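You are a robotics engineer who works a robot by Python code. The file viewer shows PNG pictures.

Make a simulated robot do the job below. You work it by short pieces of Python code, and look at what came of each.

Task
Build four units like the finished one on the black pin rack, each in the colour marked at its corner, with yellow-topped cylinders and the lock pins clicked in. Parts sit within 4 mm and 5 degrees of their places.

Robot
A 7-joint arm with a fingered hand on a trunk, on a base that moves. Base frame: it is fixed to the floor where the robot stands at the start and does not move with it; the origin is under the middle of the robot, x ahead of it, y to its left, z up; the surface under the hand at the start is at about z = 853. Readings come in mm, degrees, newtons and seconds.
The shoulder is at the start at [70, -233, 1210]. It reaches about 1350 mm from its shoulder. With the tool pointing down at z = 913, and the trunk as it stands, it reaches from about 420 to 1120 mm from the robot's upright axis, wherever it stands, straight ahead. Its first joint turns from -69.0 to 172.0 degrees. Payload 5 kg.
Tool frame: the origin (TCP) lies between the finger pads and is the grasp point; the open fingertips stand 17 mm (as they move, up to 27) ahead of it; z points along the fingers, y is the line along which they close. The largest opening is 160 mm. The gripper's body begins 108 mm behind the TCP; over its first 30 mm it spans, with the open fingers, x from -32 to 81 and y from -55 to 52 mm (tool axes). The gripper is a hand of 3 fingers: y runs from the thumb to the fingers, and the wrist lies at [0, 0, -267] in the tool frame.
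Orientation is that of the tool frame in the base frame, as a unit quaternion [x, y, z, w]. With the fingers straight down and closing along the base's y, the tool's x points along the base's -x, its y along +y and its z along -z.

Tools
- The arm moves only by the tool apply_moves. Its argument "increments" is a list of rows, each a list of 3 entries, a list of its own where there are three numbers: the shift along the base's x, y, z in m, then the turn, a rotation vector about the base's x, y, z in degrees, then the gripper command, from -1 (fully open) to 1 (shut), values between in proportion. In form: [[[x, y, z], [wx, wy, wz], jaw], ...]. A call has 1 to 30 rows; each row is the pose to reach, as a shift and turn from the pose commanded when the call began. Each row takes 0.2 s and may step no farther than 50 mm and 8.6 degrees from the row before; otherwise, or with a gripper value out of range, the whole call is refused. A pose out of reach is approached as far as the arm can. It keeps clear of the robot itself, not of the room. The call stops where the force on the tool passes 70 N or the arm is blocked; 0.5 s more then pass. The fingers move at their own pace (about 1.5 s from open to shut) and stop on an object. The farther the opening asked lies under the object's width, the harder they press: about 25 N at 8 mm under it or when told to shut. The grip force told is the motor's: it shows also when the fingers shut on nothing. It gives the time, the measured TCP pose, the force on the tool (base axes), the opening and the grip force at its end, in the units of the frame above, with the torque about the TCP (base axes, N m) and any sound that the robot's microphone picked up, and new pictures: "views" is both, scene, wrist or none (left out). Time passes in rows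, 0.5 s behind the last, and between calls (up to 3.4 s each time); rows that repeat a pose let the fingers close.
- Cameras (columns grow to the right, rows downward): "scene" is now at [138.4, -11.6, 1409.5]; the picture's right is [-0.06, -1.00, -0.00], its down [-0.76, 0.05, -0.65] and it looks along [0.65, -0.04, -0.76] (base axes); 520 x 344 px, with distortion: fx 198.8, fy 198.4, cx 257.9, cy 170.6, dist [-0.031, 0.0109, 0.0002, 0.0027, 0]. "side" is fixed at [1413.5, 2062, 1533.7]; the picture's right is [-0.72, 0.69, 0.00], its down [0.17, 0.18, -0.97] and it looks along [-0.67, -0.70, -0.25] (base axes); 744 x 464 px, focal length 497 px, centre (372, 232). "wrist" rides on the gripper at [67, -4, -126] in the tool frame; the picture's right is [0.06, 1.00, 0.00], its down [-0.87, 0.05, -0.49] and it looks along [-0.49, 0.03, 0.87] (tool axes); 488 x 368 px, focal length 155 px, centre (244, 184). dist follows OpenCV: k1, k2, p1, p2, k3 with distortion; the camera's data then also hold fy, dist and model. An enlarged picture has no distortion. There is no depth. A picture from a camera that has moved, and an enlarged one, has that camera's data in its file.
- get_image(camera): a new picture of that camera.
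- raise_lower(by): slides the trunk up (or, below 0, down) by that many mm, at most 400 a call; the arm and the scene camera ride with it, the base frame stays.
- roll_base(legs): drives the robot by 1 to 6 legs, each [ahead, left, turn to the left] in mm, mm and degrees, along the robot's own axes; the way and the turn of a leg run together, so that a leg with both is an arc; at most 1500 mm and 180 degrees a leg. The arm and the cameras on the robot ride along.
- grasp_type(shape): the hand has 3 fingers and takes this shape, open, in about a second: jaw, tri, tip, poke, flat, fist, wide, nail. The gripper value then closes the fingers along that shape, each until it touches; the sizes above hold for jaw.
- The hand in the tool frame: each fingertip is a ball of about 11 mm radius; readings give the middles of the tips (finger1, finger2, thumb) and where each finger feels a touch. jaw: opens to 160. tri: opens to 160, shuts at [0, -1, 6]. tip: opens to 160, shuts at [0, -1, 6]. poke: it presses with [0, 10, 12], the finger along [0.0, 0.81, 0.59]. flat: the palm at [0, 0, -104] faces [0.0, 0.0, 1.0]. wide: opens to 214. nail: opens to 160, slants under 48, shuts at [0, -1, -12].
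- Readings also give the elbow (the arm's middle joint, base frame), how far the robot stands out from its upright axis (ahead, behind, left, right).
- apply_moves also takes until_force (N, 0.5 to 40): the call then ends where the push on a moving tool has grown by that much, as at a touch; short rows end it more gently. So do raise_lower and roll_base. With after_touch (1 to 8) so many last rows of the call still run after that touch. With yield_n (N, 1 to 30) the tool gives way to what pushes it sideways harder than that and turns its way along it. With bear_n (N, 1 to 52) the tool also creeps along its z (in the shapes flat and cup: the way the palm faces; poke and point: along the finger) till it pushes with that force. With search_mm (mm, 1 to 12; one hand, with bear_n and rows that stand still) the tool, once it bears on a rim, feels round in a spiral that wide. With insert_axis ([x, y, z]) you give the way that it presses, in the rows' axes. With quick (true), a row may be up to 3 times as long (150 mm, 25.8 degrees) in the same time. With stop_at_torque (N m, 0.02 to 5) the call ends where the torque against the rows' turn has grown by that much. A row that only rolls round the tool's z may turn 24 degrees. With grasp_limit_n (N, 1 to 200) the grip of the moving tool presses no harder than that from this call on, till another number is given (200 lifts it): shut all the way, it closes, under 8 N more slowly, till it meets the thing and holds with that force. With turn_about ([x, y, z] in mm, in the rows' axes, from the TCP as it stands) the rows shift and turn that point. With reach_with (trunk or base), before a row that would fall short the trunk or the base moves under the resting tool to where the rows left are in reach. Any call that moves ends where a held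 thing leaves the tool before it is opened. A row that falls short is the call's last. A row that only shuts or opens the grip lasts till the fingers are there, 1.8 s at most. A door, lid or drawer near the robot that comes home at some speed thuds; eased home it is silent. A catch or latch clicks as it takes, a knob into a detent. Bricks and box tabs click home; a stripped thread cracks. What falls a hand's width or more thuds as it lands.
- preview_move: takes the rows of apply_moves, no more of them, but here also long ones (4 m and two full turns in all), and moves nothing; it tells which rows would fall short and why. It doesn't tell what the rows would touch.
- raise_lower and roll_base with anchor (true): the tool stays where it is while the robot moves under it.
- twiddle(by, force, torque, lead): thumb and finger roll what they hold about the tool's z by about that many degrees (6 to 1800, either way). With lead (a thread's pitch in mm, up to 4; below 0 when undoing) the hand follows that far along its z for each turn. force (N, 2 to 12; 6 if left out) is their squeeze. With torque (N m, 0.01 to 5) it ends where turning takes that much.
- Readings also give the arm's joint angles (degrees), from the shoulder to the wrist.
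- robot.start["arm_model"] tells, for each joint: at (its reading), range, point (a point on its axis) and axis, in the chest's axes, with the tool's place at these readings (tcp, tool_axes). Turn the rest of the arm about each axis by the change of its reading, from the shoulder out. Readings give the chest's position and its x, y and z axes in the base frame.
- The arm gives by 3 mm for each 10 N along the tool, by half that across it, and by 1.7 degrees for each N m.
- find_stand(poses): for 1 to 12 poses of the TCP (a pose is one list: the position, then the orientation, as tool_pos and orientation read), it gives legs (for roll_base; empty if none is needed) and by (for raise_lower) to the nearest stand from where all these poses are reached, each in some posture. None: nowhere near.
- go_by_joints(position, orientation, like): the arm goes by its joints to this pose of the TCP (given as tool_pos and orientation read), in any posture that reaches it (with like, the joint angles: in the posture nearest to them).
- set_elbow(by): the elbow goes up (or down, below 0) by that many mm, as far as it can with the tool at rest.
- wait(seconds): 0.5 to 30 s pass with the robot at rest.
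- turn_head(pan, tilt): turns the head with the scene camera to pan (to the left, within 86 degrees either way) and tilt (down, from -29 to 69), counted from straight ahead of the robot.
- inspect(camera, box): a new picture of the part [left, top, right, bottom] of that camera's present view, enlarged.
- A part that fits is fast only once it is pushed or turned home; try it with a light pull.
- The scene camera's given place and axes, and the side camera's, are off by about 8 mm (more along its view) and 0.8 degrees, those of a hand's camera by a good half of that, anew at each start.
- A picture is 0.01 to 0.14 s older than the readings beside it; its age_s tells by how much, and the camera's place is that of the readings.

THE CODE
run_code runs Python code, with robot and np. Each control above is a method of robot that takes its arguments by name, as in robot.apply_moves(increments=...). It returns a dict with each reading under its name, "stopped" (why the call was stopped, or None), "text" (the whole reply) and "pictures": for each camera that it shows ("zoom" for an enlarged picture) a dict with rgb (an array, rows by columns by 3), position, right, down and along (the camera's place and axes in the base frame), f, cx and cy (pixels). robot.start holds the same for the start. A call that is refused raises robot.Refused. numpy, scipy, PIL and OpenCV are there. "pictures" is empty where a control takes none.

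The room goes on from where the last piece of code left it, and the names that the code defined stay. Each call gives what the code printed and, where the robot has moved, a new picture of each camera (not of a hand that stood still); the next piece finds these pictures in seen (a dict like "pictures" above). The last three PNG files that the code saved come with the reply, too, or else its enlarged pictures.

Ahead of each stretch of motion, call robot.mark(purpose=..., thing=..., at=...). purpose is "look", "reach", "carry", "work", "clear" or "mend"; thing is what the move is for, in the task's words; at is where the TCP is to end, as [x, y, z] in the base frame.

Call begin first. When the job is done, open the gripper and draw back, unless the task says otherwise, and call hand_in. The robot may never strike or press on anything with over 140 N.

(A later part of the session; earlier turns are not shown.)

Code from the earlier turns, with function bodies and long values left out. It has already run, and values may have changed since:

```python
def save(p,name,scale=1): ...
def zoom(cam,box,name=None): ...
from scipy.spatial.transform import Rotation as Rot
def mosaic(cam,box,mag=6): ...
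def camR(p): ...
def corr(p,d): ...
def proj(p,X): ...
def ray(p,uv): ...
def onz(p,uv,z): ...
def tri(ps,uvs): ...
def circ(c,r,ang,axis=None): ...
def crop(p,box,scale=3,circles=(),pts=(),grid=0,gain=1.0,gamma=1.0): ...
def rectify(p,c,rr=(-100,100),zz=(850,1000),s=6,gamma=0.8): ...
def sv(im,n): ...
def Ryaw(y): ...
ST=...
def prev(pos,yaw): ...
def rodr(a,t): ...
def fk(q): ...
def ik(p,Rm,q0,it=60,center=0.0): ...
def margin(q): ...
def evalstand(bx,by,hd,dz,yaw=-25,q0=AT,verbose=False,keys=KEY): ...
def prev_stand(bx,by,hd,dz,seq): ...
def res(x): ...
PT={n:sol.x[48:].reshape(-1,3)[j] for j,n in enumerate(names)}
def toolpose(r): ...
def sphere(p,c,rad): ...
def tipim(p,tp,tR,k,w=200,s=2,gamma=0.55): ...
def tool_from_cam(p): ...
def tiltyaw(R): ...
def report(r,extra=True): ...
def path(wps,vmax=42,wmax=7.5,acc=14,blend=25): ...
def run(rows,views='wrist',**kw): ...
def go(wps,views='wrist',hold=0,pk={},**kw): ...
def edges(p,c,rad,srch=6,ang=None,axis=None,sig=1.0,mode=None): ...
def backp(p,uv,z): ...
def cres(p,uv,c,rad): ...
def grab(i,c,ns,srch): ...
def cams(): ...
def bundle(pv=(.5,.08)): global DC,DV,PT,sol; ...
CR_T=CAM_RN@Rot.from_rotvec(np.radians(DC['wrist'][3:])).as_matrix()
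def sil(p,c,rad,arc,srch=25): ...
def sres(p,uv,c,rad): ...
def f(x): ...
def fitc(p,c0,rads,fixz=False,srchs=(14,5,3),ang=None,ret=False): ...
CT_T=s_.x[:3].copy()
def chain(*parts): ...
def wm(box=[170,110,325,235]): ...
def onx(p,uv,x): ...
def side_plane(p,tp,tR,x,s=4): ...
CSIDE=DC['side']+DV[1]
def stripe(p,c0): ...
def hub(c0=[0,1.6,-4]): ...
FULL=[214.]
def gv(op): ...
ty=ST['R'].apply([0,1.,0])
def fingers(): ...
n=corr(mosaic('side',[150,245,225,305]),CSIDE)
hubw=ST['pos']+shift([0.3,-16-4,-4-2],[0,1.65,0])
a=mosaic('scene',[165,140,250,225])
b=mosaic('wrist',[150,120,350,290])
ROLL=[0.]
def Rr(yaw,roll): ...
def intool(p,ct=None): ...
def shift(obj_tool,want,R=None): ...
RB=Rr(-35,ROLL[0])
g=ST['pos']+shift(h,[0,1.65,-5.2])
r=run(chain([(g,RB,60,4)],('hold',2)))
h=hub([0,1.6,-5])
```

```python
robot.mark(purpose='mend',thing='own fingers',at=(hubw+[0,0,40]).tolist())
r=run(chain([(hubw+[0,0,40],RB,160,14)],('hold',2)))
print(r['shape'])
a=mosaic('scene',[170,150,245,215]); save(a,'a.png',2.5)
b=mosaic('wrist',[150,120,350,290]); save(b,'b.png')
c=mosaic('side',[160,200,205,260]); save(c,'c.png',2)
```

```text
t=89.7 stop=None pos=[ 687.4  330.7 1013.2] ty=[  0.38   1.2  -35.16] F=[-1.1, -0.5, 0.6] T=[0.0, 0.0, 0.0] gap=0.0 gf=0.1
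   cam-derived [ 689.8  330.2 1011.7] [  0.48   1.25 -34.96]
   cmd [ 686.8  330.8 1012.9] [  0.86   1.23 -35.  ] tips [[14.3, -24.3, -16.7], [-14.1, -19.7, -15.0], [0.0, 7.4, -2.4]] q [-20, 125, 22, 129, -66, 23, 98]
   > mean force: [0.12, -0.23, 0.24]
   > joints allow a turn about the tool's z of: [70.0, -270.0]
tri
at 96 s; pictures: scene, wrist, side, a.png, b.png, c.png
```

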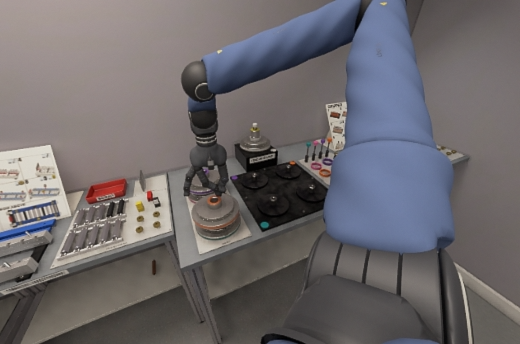

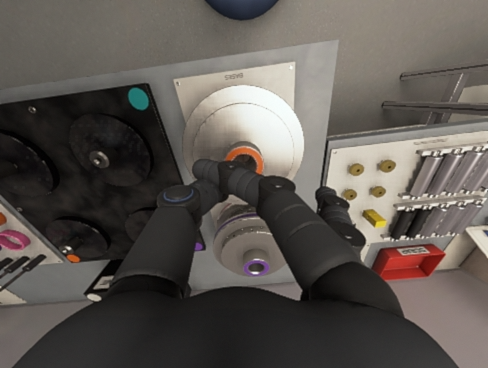

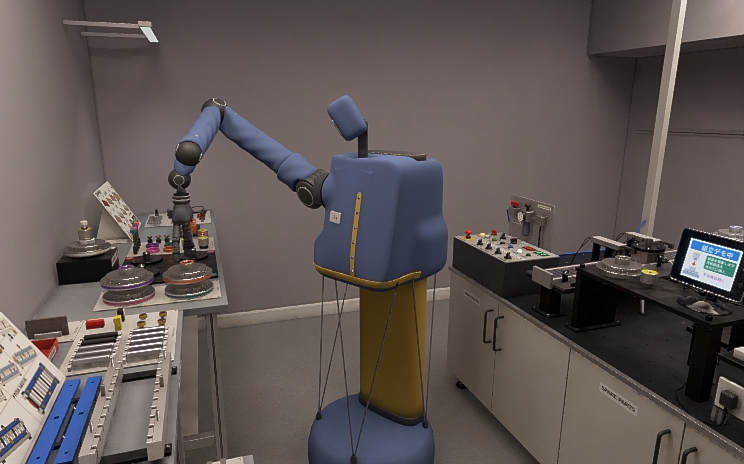

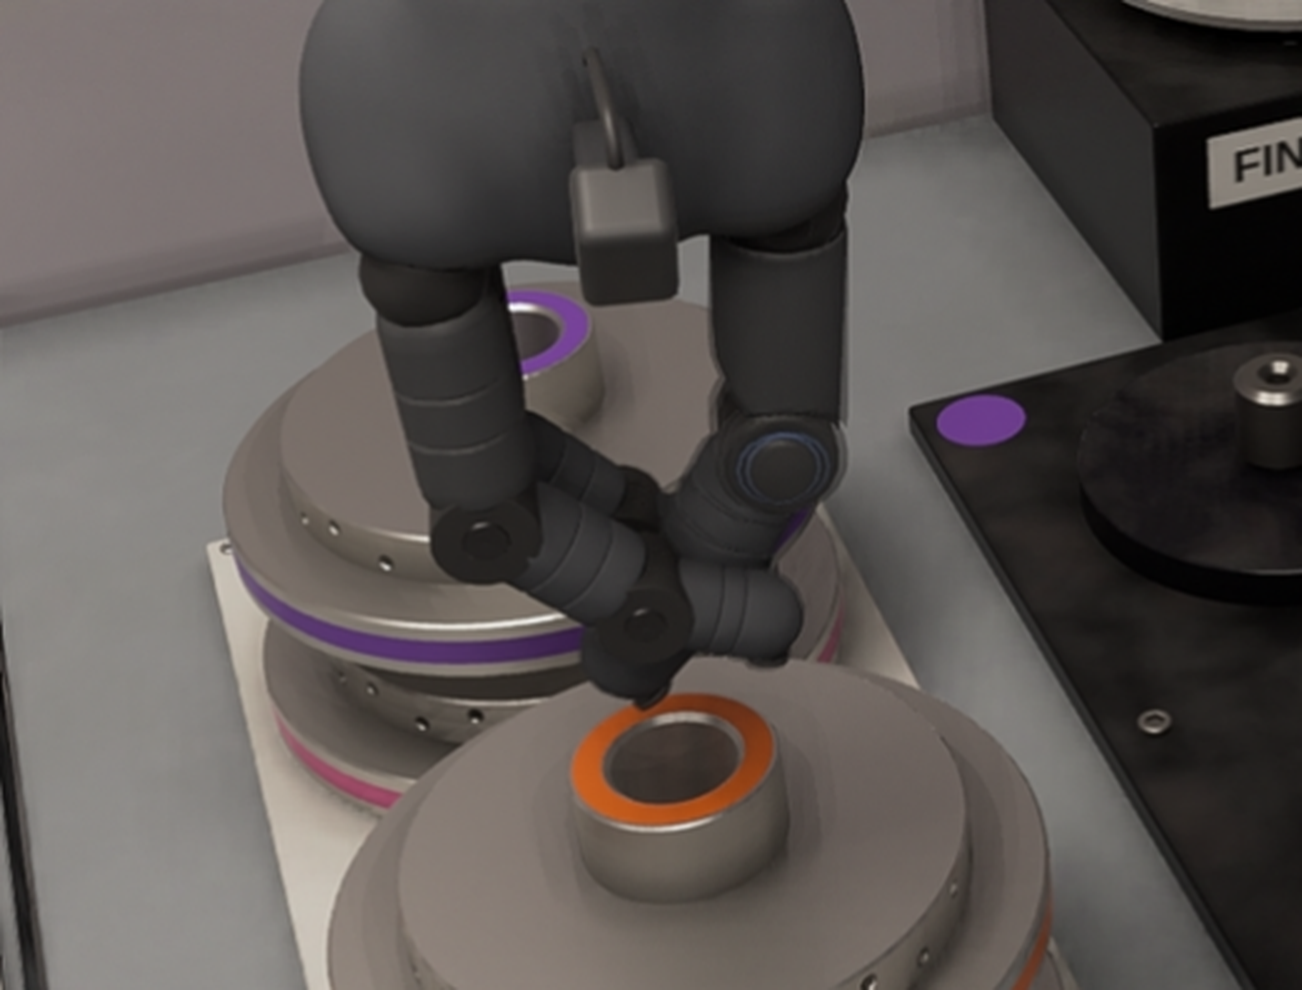

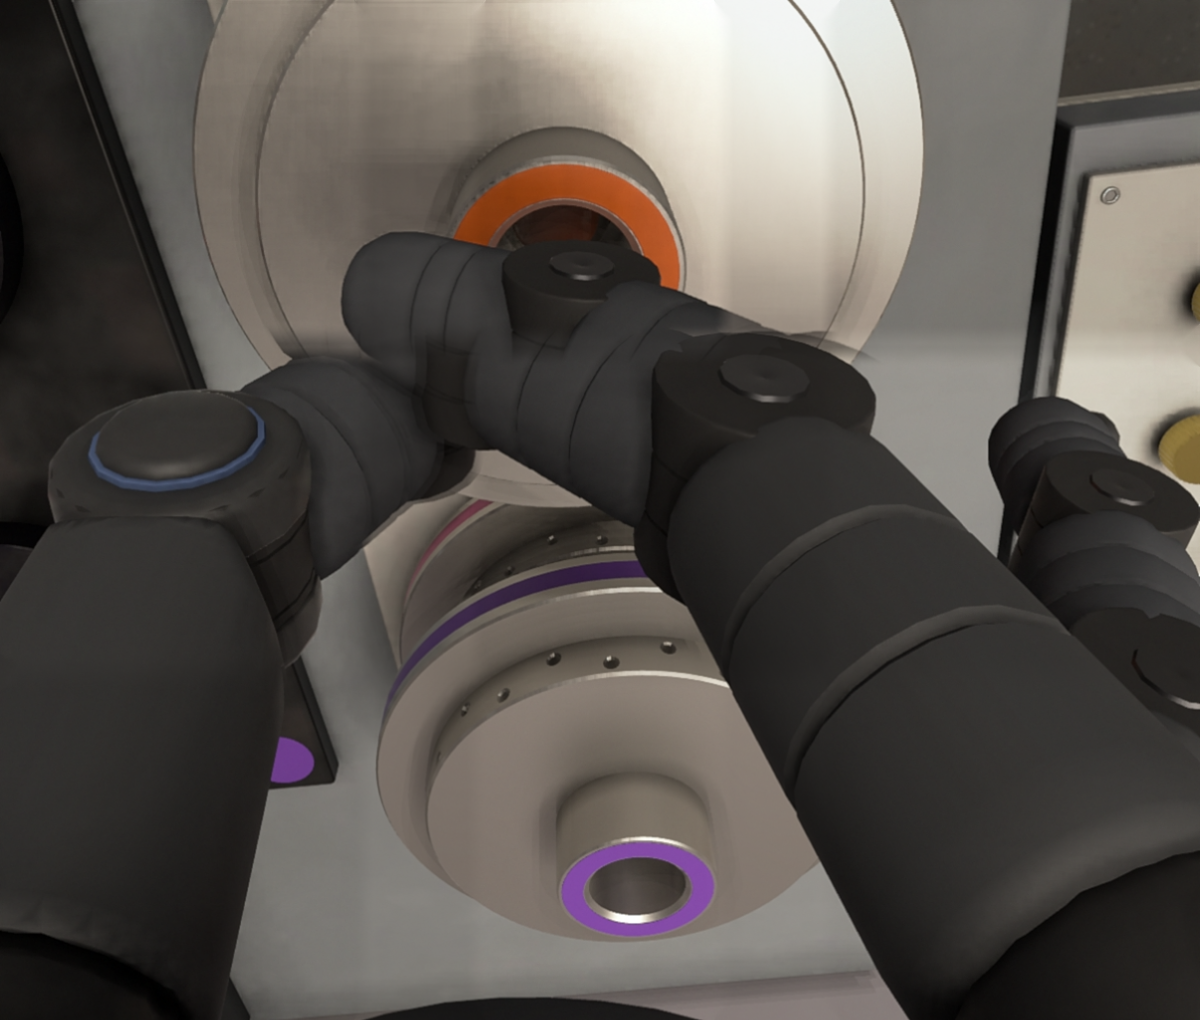

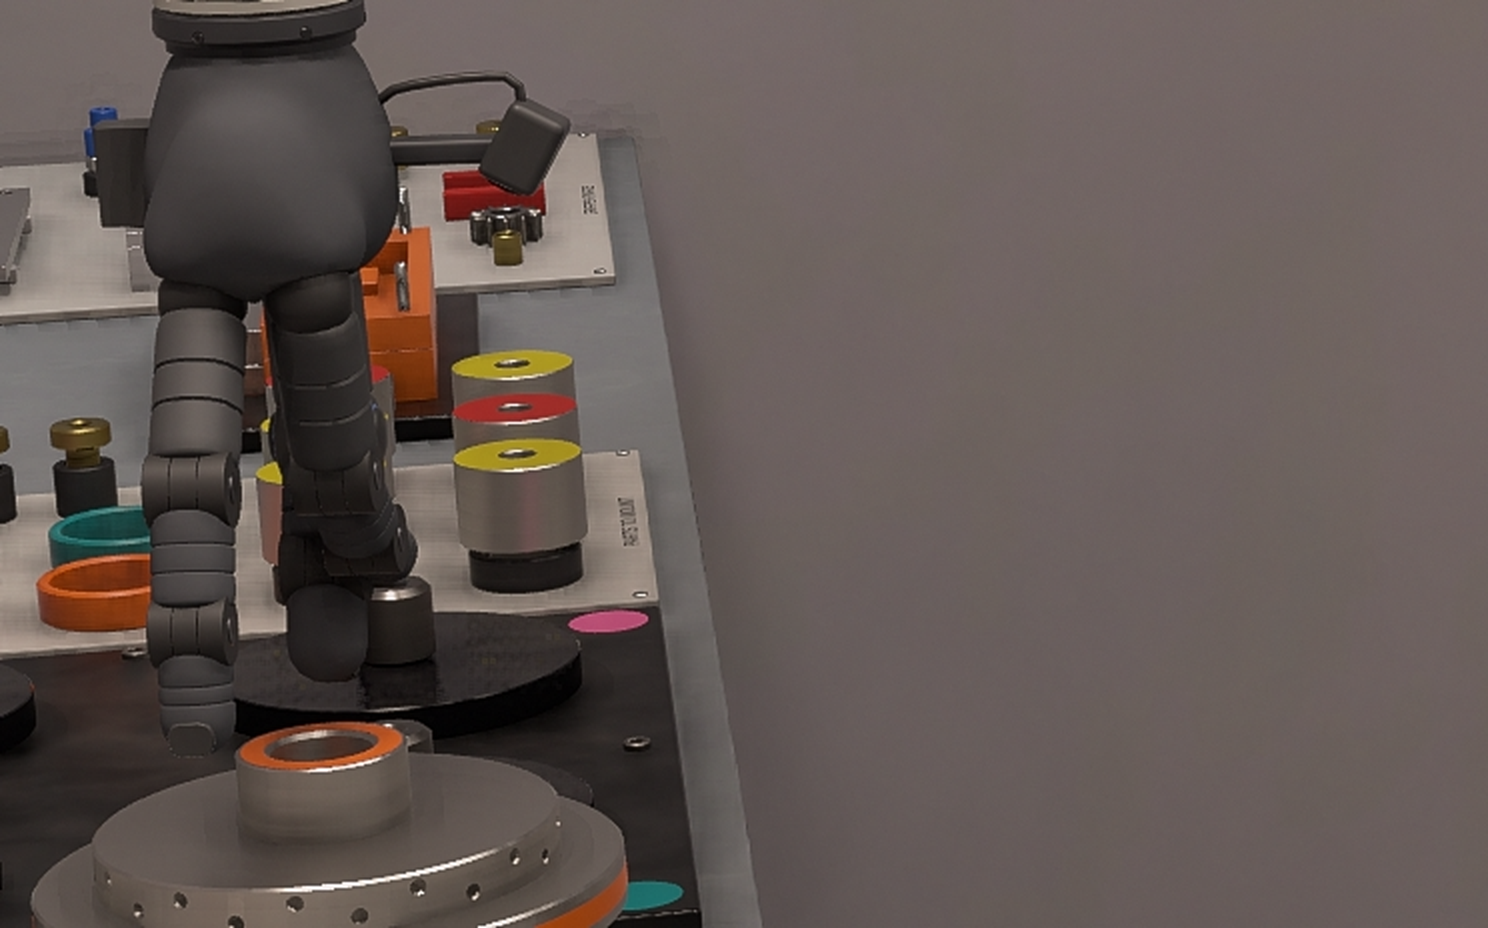

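```python
r=robot.wait(seconds=4); report(r)
```

```text
t=101.9 stop=None pos=[ 687.5  330.8 1013.2] ty=[  0.38   1.2  -35.16] F=[1.0, 1.1, 0.3] T=[0.03, -0.01, 0.01] gap=27.9 gf=0.1
   cmd [ 686.8  330.8 1012.9] [  0.86   1.23 -35.  ] tips [[14.9, -33.7, -10.8], [-14.6, 89.6, 5.6], [0.0, -16.6, 12.8]] q [-20, 125, 22, 129, -66, 23, 98]
   > mean force: [-0.03, 0.05, -0.12]
at 102 s; pictures: scene, wrist, side
```

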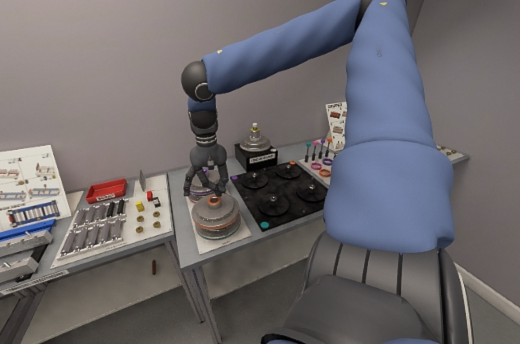

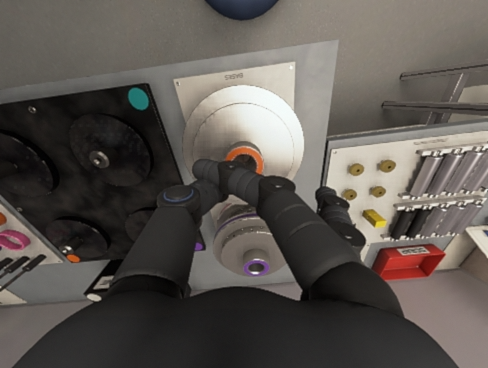

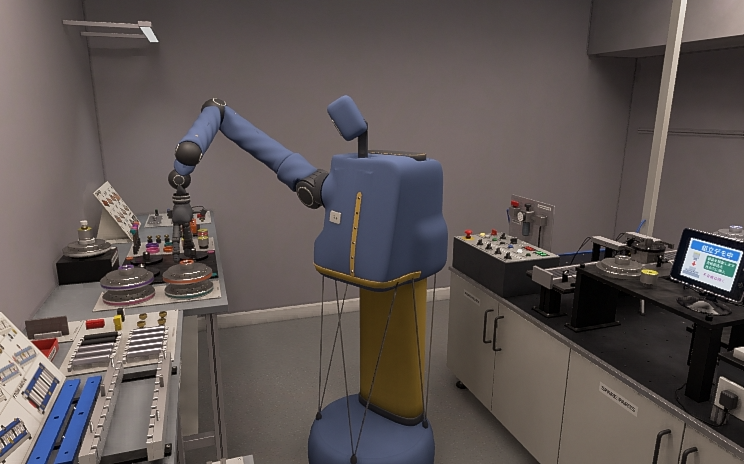

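```python
r=robot.grasp_type(shape='wide'); report(r)
r=robot.wait(seconds=2); report(r)
b=mosaic('wrist',[130,120,330,260]); save(b,'b.png')
```

```text
t=105.0 stop=None pos=[ 687.5  330.8 1013.2] ty=[  0.31   1.35 -35.16] F=[0.4, 0.1, 0.0] T=[0.01, -0.03, -0.03] gap=41.5 gf=0.0
   cmd [ 686.8  330.8 1012.9] [  0.86   1.23 -35.  ] tips [[14.8, -35.0, -13.0], [-15.7, 118.0, -11.4], [-0.1, -17.3, 11.1]] q [-20, 125, 22, 129, -66, 23, 98]
t=107.2 stop=None pos=[ 687.5  330.8 1013.2] ty=[  0.38   1.2  -35.02] F=[-0.1, -0.5, 0.2] T=[0.02, 0.01, -0.01] gap=126.6 gf=0.1
   cmd [ 686.8  330.8 1012.9] [  0.86   1.23 -35.  ] tips [[15.1, -33.7, -9.7], [-15.1, 120.0, -12.7], [0.3, -4.2, 6.7]] q [-20, 125, 22, 129, -66, 23, 98]
   > mean force: [-0.03, -0.12, 0.14]
at 110 s; pictures: scene, wrist, side, b.png
```

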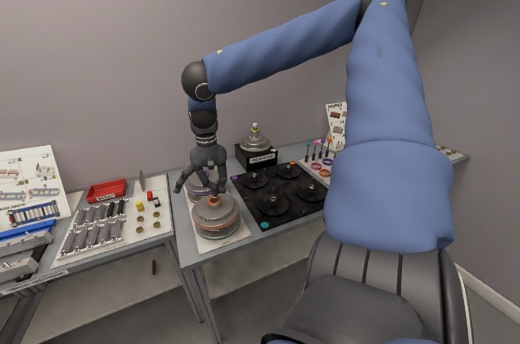

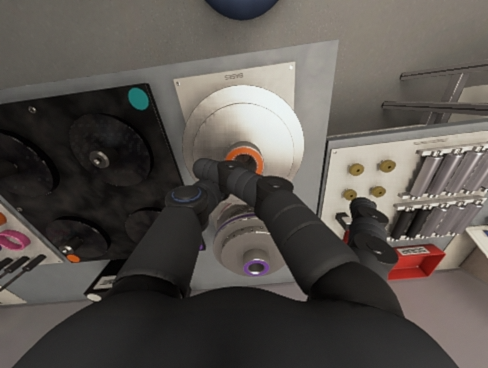

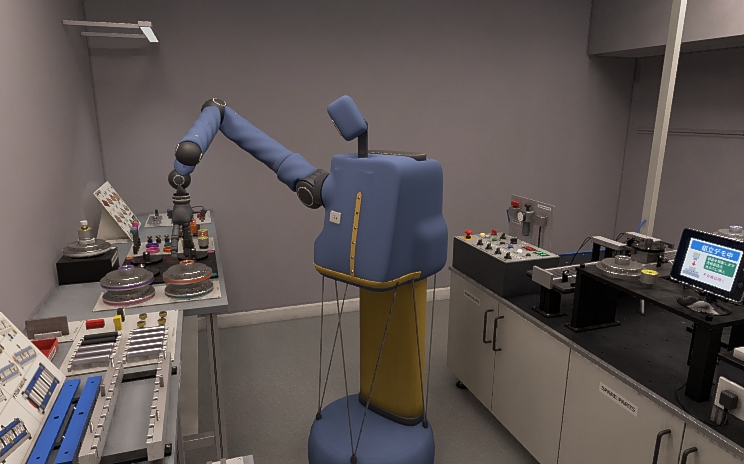

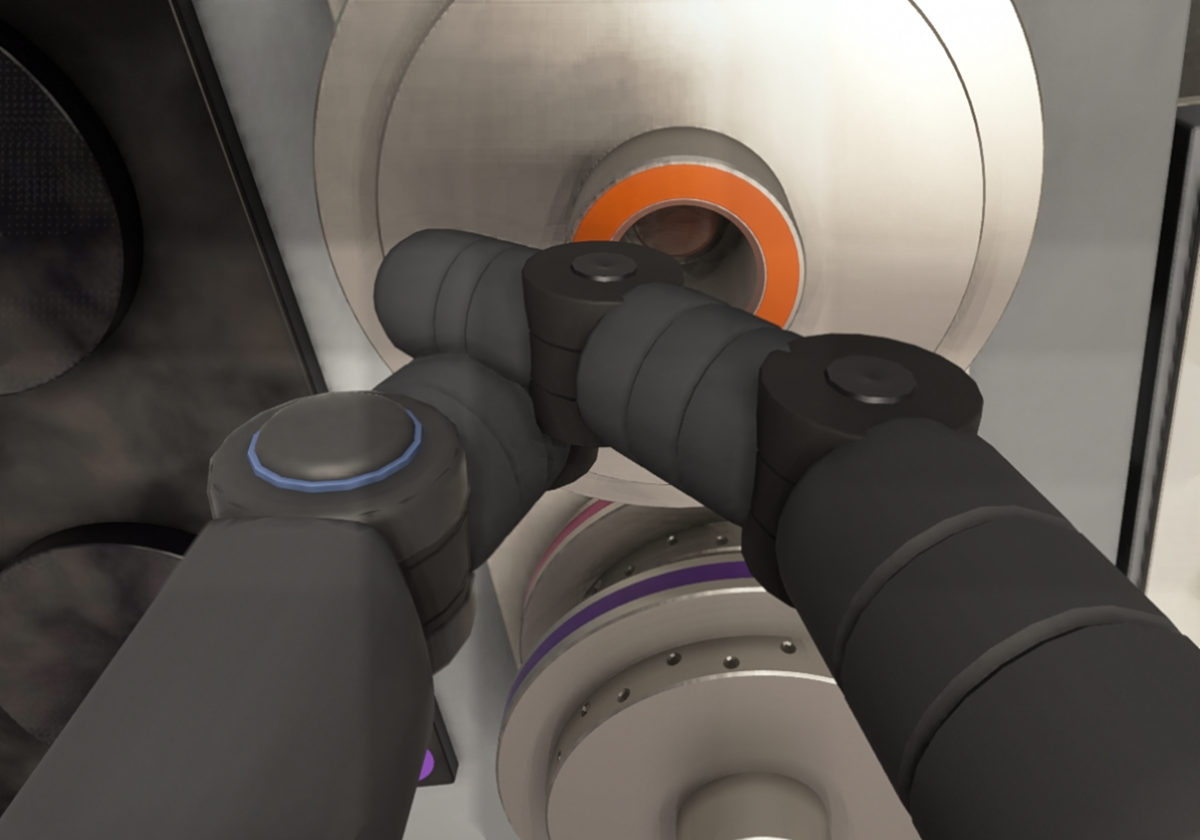

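```python
for k in range(5):
    r=robot.wait(seconds=1.5); print(r['clock'],r['finger_gap'],r['fingertips'])
```

```text
113.8 127.7 [[14.9, -34.4, -9.0], [-15.1, 120.0, -12.7], [0.3, -4.2, 6.7]]
115.5 127.7 [[14.9, -34.4, -9.0], [-15.1, 120.0, -12.7], [0.5, -3.5, 7.5]]
117.2 127.7 [[14.9, -34.4, -9.0], [-15.1, 120.0, -12.7], [0.4, -4.2, 8.5]]
118.9 127.7 [[14.9, -34.4, -9.0], [-15.1, 120.0, -12.7], [0.2, -5.0, 7.1]]
120.6 127.7 [[14.9, -34.4, -9.0], [-15.1, 120.0, -12.7], [0.2, -5.0, 7.1]]
at 121 s; pictures: scene, wrist, side
```

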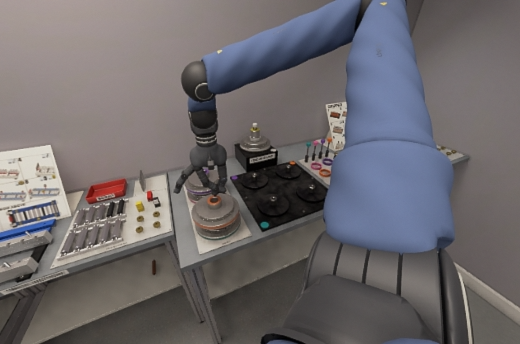

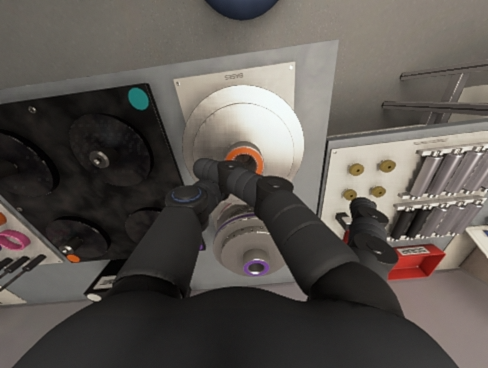

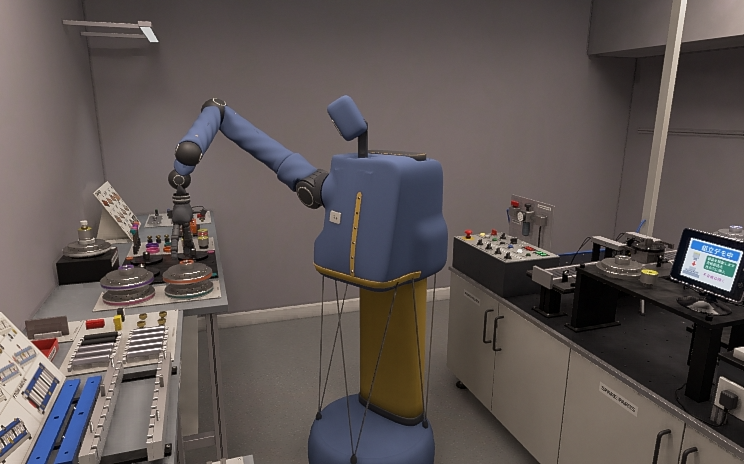

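```python
r=robot.grasp_type(shape='flat'); print(r['clock'],r['finger_gap'],r['fingertips'])
for k in range(2):
    r=robot.wait(seconds=1.5); print(r['clock'],r['finger_gap'],r['fingertips'])
a=mosaic('scene',[170,150,245,205]); save(a,'a.png',2.5)
```

```text
123.7 152.3 [[15.2, -15.9, 6.4], [-15.4, 18.8, 19.3], [0.1, 2.6, 12.6]]
125.2 152.3 [[14.9, -12.8, 8.8], [-14.5, 16.6, 18.7], [-0.2, 5.0, 12.4]]
126.7 152.3 [[14.5, -11.6, 9.6], [-14.5, 16.6, 18.7], [-0.2, 5.0, 12.4]]
at 127 s; pictures: scene, wrist, side, a.png
```

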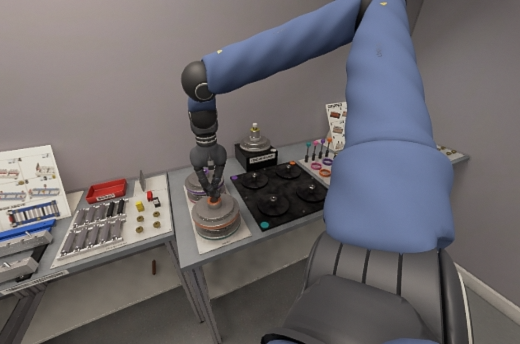

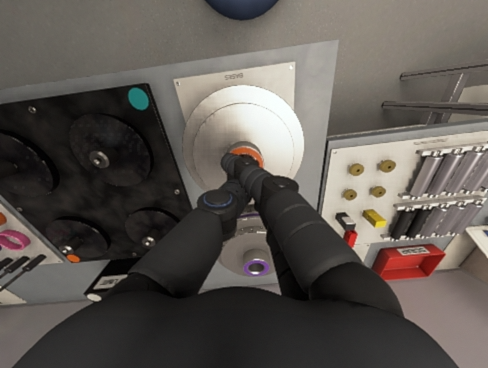

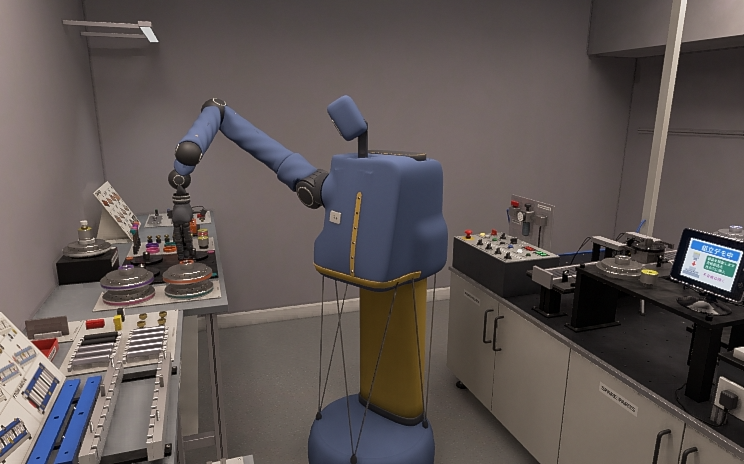

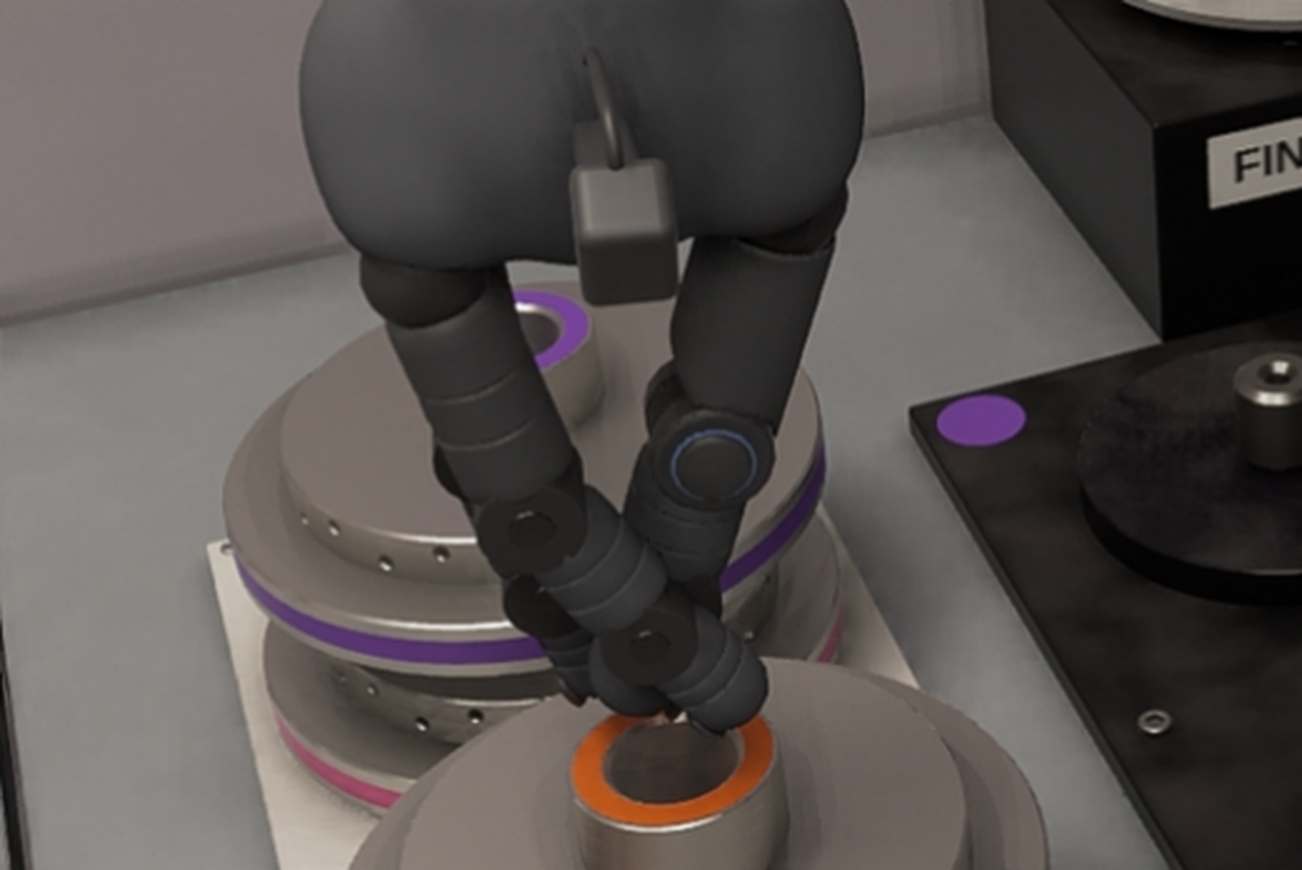

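```python
r=robot.grasp_type(shape='tri'); print(r['clock'],r['finger_gap'],r['fingertips'])
for k in range(3):
    if r['finger_gap']>150 and r['fingertips'][0][1]>80: break
    r=robot.wait(seconds=1.5); print(r['clock'],r['finger_gap'],r['fingertips'])
ST['g']=-1.
```

```text
127.6 27.8 [[14.2, 22.3, 14.4], [-15.2, 88.3, 6.8], [0.5, -25.9, 14.7]]
129.2 159.4 [[14.8, 91.7, 6.8], [-14.6, 89.2, 5.3], [0.4, -92.4, 4.9]]
at 129 s; pictures: scene, wrist, side
```

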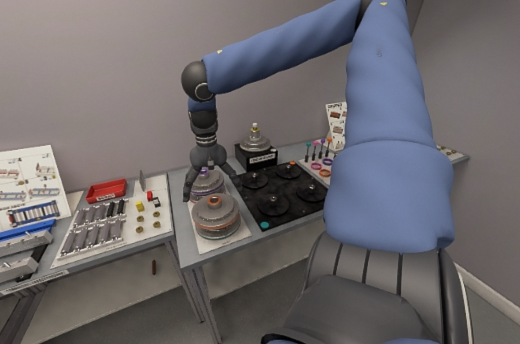

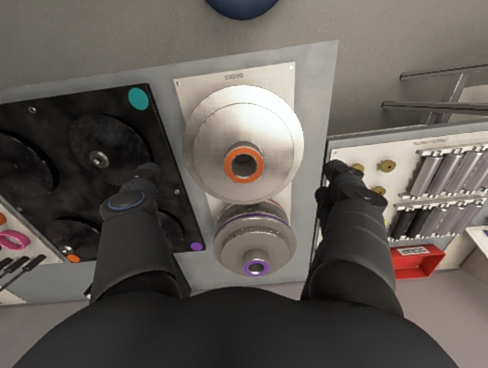

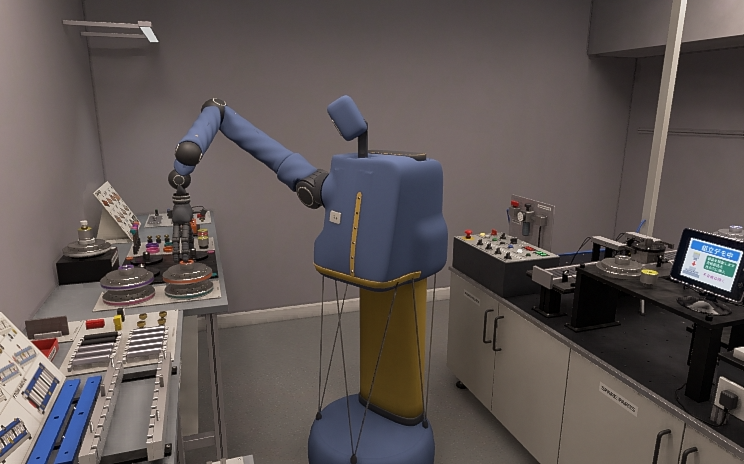

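```python
h=hub([0,1.6,40])
g=ST['pos']+shift(h,[0,2.4,7.0])
ROLL[0]=-2.5; RB=Rr(-35,ROLL[0])
robot.mark(purpose='reach',thing='orange base',at=g.tolist())
r=go([(g,RB,160,10)],hold=2)
h=hub([0,2.4,7])
assert abs(h[2]-7)<1.5 and np.hypot(h[0],h[1]-2.4)<2.5
r=robot.grasp_type(shape='flat'); report(r)
r=robot.wait(seconds=1.0); report(r)
h=hub(h); save(fingers(),'a.png')
a=mosaic('scene',[170,160,245,225]); save(a,'b.png',2.5)
```

```text
hub [-0.34  2.06 39.96] (np.float64(0.25), [60, 60])
t=130.7 stop=None pos=[687.9 328.2 980.1] ty=[  0.99   1.97 -35.16] F=[-0.1, -0.3, -0.1] T=[-0.04, -0.03, -0.02] gap=159.4 gf=0.0
   cam-derived [689.8 328.  979.8] [  1.11   1.99 -35.01]
   cmd [686.9 330.3 980. ] [  1.43   2.05 -35.  ] tips [[14.8, 91.7, 6.8], [-14.6, 89.2, 5.3], [0.4, -92.4, 4.9]] q [-22, 123, 21, 130, -64, 19, 98]
   > mean force: [0.02, 0.07, 0.26]
   > joints allow a turn about the tool's z of: [70.0, -270.0]
hub [0.94 3.46 7.38] (np.float64(0.25), [60, 60])
t=131.6 stop=None pos=[680.9 319.9 979.9] ty=[  0.67   1.35 -35.38] F=[-17.9, -25.4, 6.0] T=[-0.18, 0.15, -0.02] gap=0.1 gf=0.0
   cmd [686.9 330.3 980. ] [  1.43   2.05 -35.  ] tips [[14.4, 43.7, 19.4], [-15.3, 43.4, 19.2], [0.3, -17.0, 16.6]] q [-22, 123, 21, 130, -64, 20, 98]
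   > touch: [[11.7, 36.9, 11.0], [-11.2, 35.6, 15.4], [0.4, -9.5, 16.6]]
t=132.6 stop=None pos=[685.4 325.3 980.3] ty=[  0.52   1.28 -35.16] F=[-11.3, -13.5, 6.0] T=[-0.37, 0.21, -0.08] gap=0.1 gf=0.0
   cmd [686.9 330.3 980. ] [  1.43   2.05 -35.  ] tips [[13.9, 36.9, 20.4], [-15.3, 35.9, 20.1], [-0.9, -23.8, 17.8]] q [-23, 124, 21, 130, -64, 20, 98]
   > mean force: [-15.41, -21.34, 5.93]
   > touch: [[12.5, 30.5, 16.9], [-11.6, 29.8, 15.3], [-0.3, -16.1, 15.1]]
hub [0.91 9.07 8.22] (np.float64(0.25), [44, 60])
at 133 s; pictures: scene, wrist, side, a.png, b.png
```

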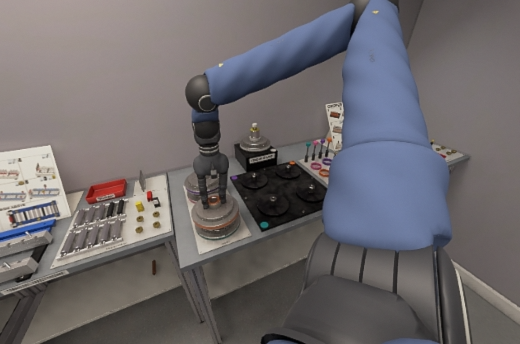

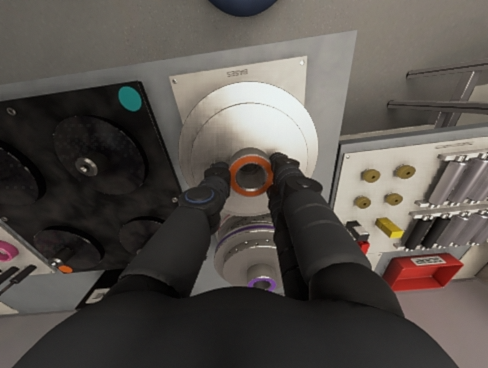

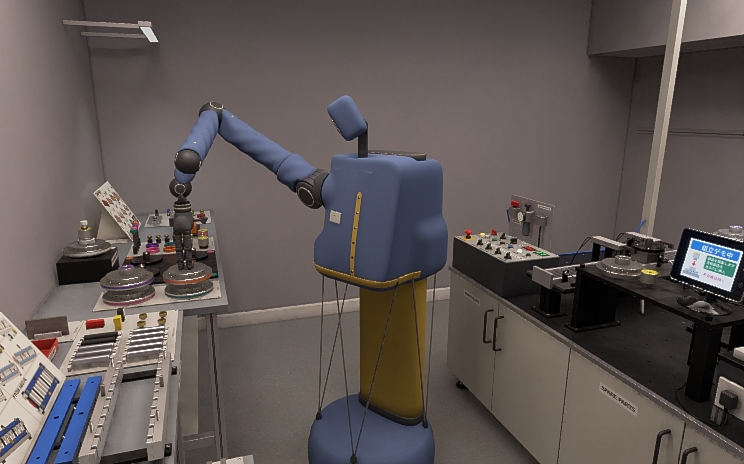

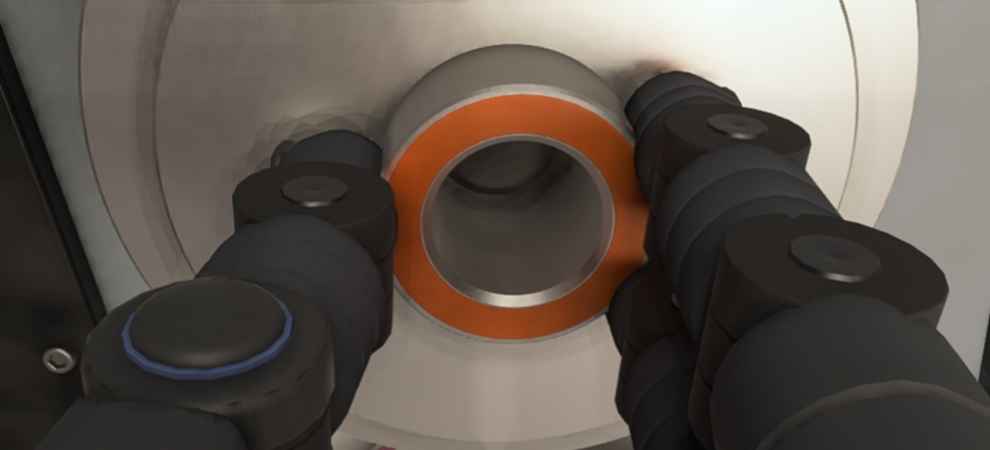

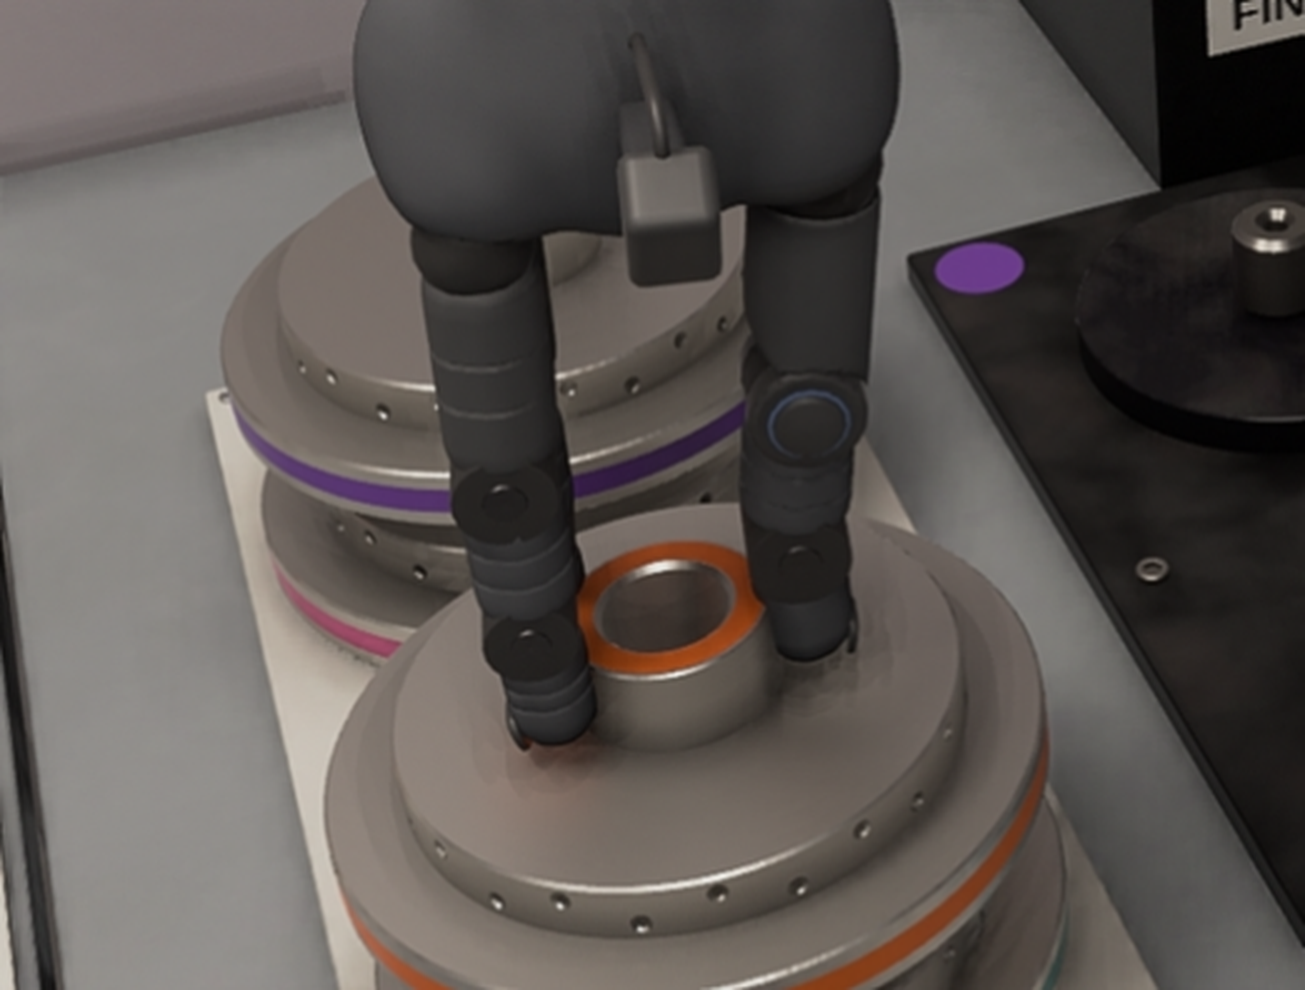

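```python
ST['g']=-1.
r=robot.wait(seconds=1.5); report(r); print('Fy',np.array(r['mean force'])@ty,np.array(r['force'])@ty)
h=hub(h)
```

```text
t=134.1 stop=None pos=[686.4 327.7 981.3] ty=[  0.7    1.46 -35.02] F=[-3.5, -4.3, 2.4] T=[-0.25, 0.14, 0.01] gap=0.1 gf=0.0
   cmd [686.9 330.3 980. ] [  1.43   2.05 -35.  ] tips [[15.1, 31.7, 20.2], [-15.1, 32.2, 20.7], [-0.3, -28.6, 17.8]] q [-23, 123, 21, 130, -64, 19, 98]
   > mean force: [-6.29, -6.48, 3.36]
   > touch: [[13.2, 25.6, 17.9], [-12.4, 26.4, 18.4], [0.0, -20.4, 15.9]]
Fy -8.915901031640747 -5.529871317671327
hub [0.97 5.12 8.31] (np.float64(0.27), [49, 60])
at 134 s; pictures: scene, wrist, side, 445_zoom.png
```

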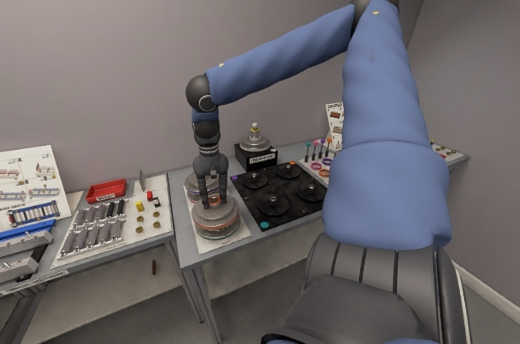

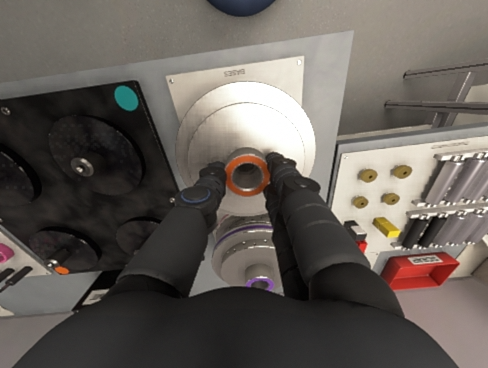

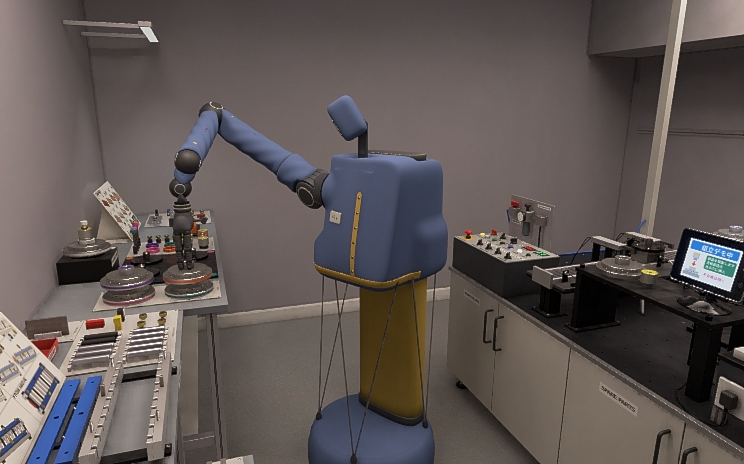

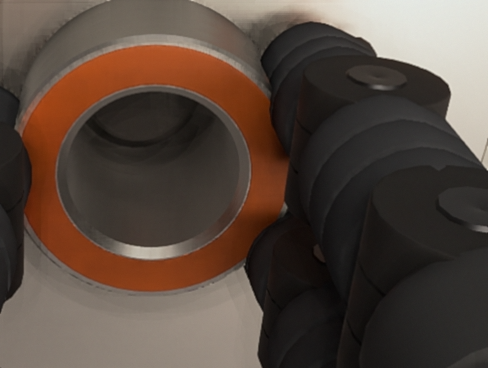

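```python
r=robot.wait(seconds=2.0); report(r); print('Fy',np.array(r['mean force'])@ty,np.array(r['force'])@ty)
h=hub(h)
def gow(wps,**kw):
    "move with the gripper value left at -1 (flat clasp)"
    return go([(w[0],w[1],FULL[0])+tuple(w[2:]) for w in wps],**kw)
r=gow([(ST['pos']+[0,0,-7],RB,2)],hold=2)
h=hub(h)
```

```text
t=136.1 stop=None pos=[686.4 327.7 981.2] ty=[  0.7    1.46 -35.02] F=[-5.2, -3.6, 1.7] T=[-0.25, 0.15, -0.03] gap=0.1 gf=0.1
   cmd [686.9 330.3 980. ] [  1.43   2.05 -35.  ] tips [[14.6, 33.2, 20.2], [-15.1, 32.2, 20.7], [-0.3, -28.6, 17.8]] q [-23, 123, 21, 130, -64, 19, 98]
   > mean force: [-4.41, -3.62, 2.7]
   > touch: [[13.3, 26.2, 18.2], [-11.8, 26.9, 17.9], [0.1, -19.4, 16.2]]
Fy -5.494802484634264 -5.93154482846581
hub [0.97 5.16 8.28] (np.float64(0.27), [49, 60])
t=137.6 stop=None pos=[686.5 329.1 980.8] ty=[  0.99   1.61 -35.16] F=[-6.6, -4.1, 20.4] T=[-0.18, 0.17, 0.01] gap=0.1 gf=0.1
   cam-derived [688.9 328.1 980.5] [  0.91   1.44 -35.01]
   cmd [686.9 330.3 973. ] [  1.43   2.05 -35.  ] tips [[14.9, 32.1, 20.6], [-14.7, 31.2, 19.8], [-0.3, -28.6, 17.8]] q [-23, 123, 21, 130, -64, 19, 98]
   > mean force: [-5.92, -4.41, 20.17]
   > touch: [[12.9, 25.8, 17.6], [-12.7, 25.3, 17.8], [0.3, -19.9, 16.6]]
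   > joints allow a turn about the tool's z of: [70.0, -270.0]
hub [0.98 4.52 7.72] (np.float64(0.26), [51, 60])
at 138 s; pictures: scene, wrist, side, 448_zoom.png, 450_zoom.png
```

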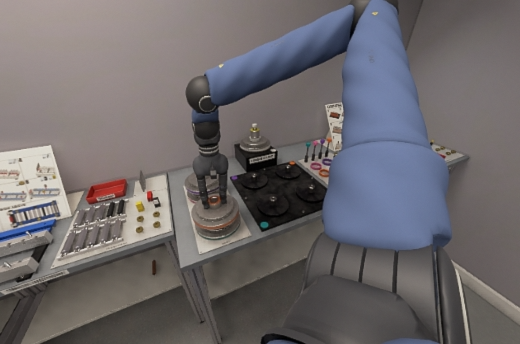

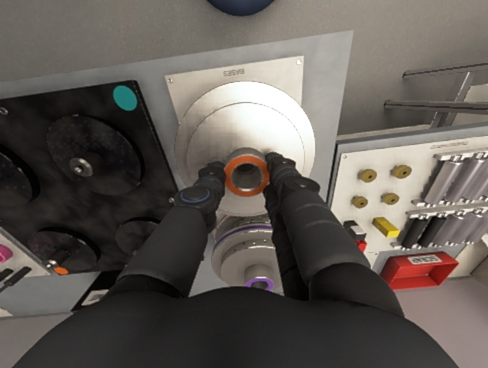

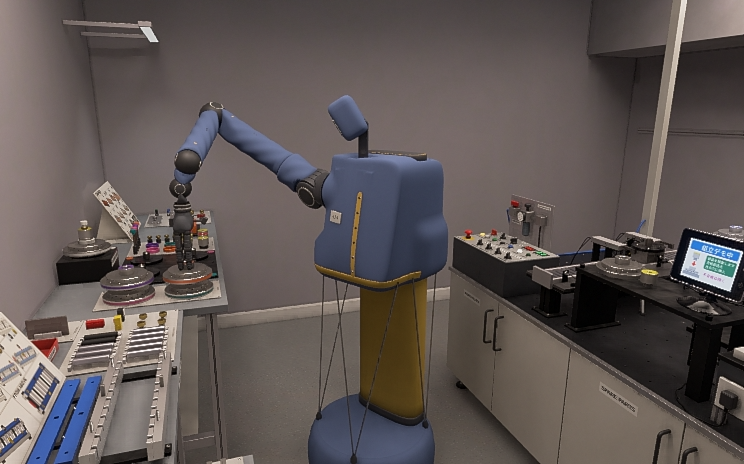

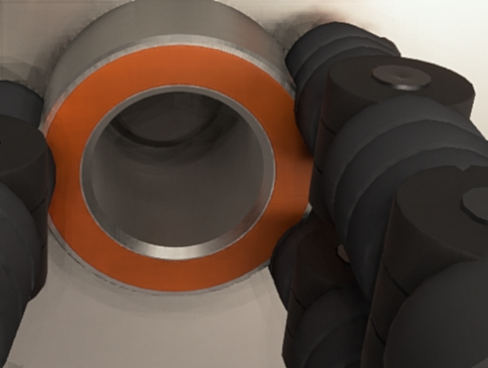

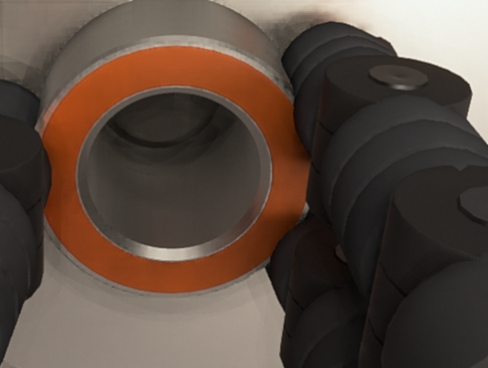

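```python
robot.mark(purpose='carry',thing='orange base',at=[674,-136,942])
r=gow([(ST['pos']+[-1.3,-1.0,8],RB,3),(ST['pos']+[-1.3,-1.0,21],RB,1.5)],hold=3)
h=hub(h)
n=corr(mosaic('side',[150,235,225,305]),CSIDE); sv(rectify(n,PT['H_or'],(-95,95),(860,1000),5),'b.png')
```

```text
t=141.1 stop=None pos=[686.1 327.2 988.3] ty=[  1.03   1.72 -35.16] F=[-0.4, -1.1, -18.1] T=[-0.18, 0.07, 0.02] gap=0.1 gf=0.0
   cam-derived [688.8 328.4 986.4] [  0.96   1.7  -34.98]
   cmd [685.6 329.3 994. ] [  1.43   2.05 -35.  ] tips [[14.9, 32.1, 20.6], [-15.3, 32.2, 20.5], [-0.3, -28.6, 17.8]] q [-22, 123, 21, 130, -64, 20, 99]
   > mean force: [-0.49, -1.22, -17.64]
   > touch: [[13.7, 26.2, 17.7], [-12.1, 25.4, 18.4], [-0.2, -20.3, 16.1]]
   > joints allow a turn about the tool's z of: [70.0, -270.0]
hub [0.93 4.64 8.77] (np.float64(0.27), [47, 60])
at 141 s; pictures: scene, wrist, side, b.png
```

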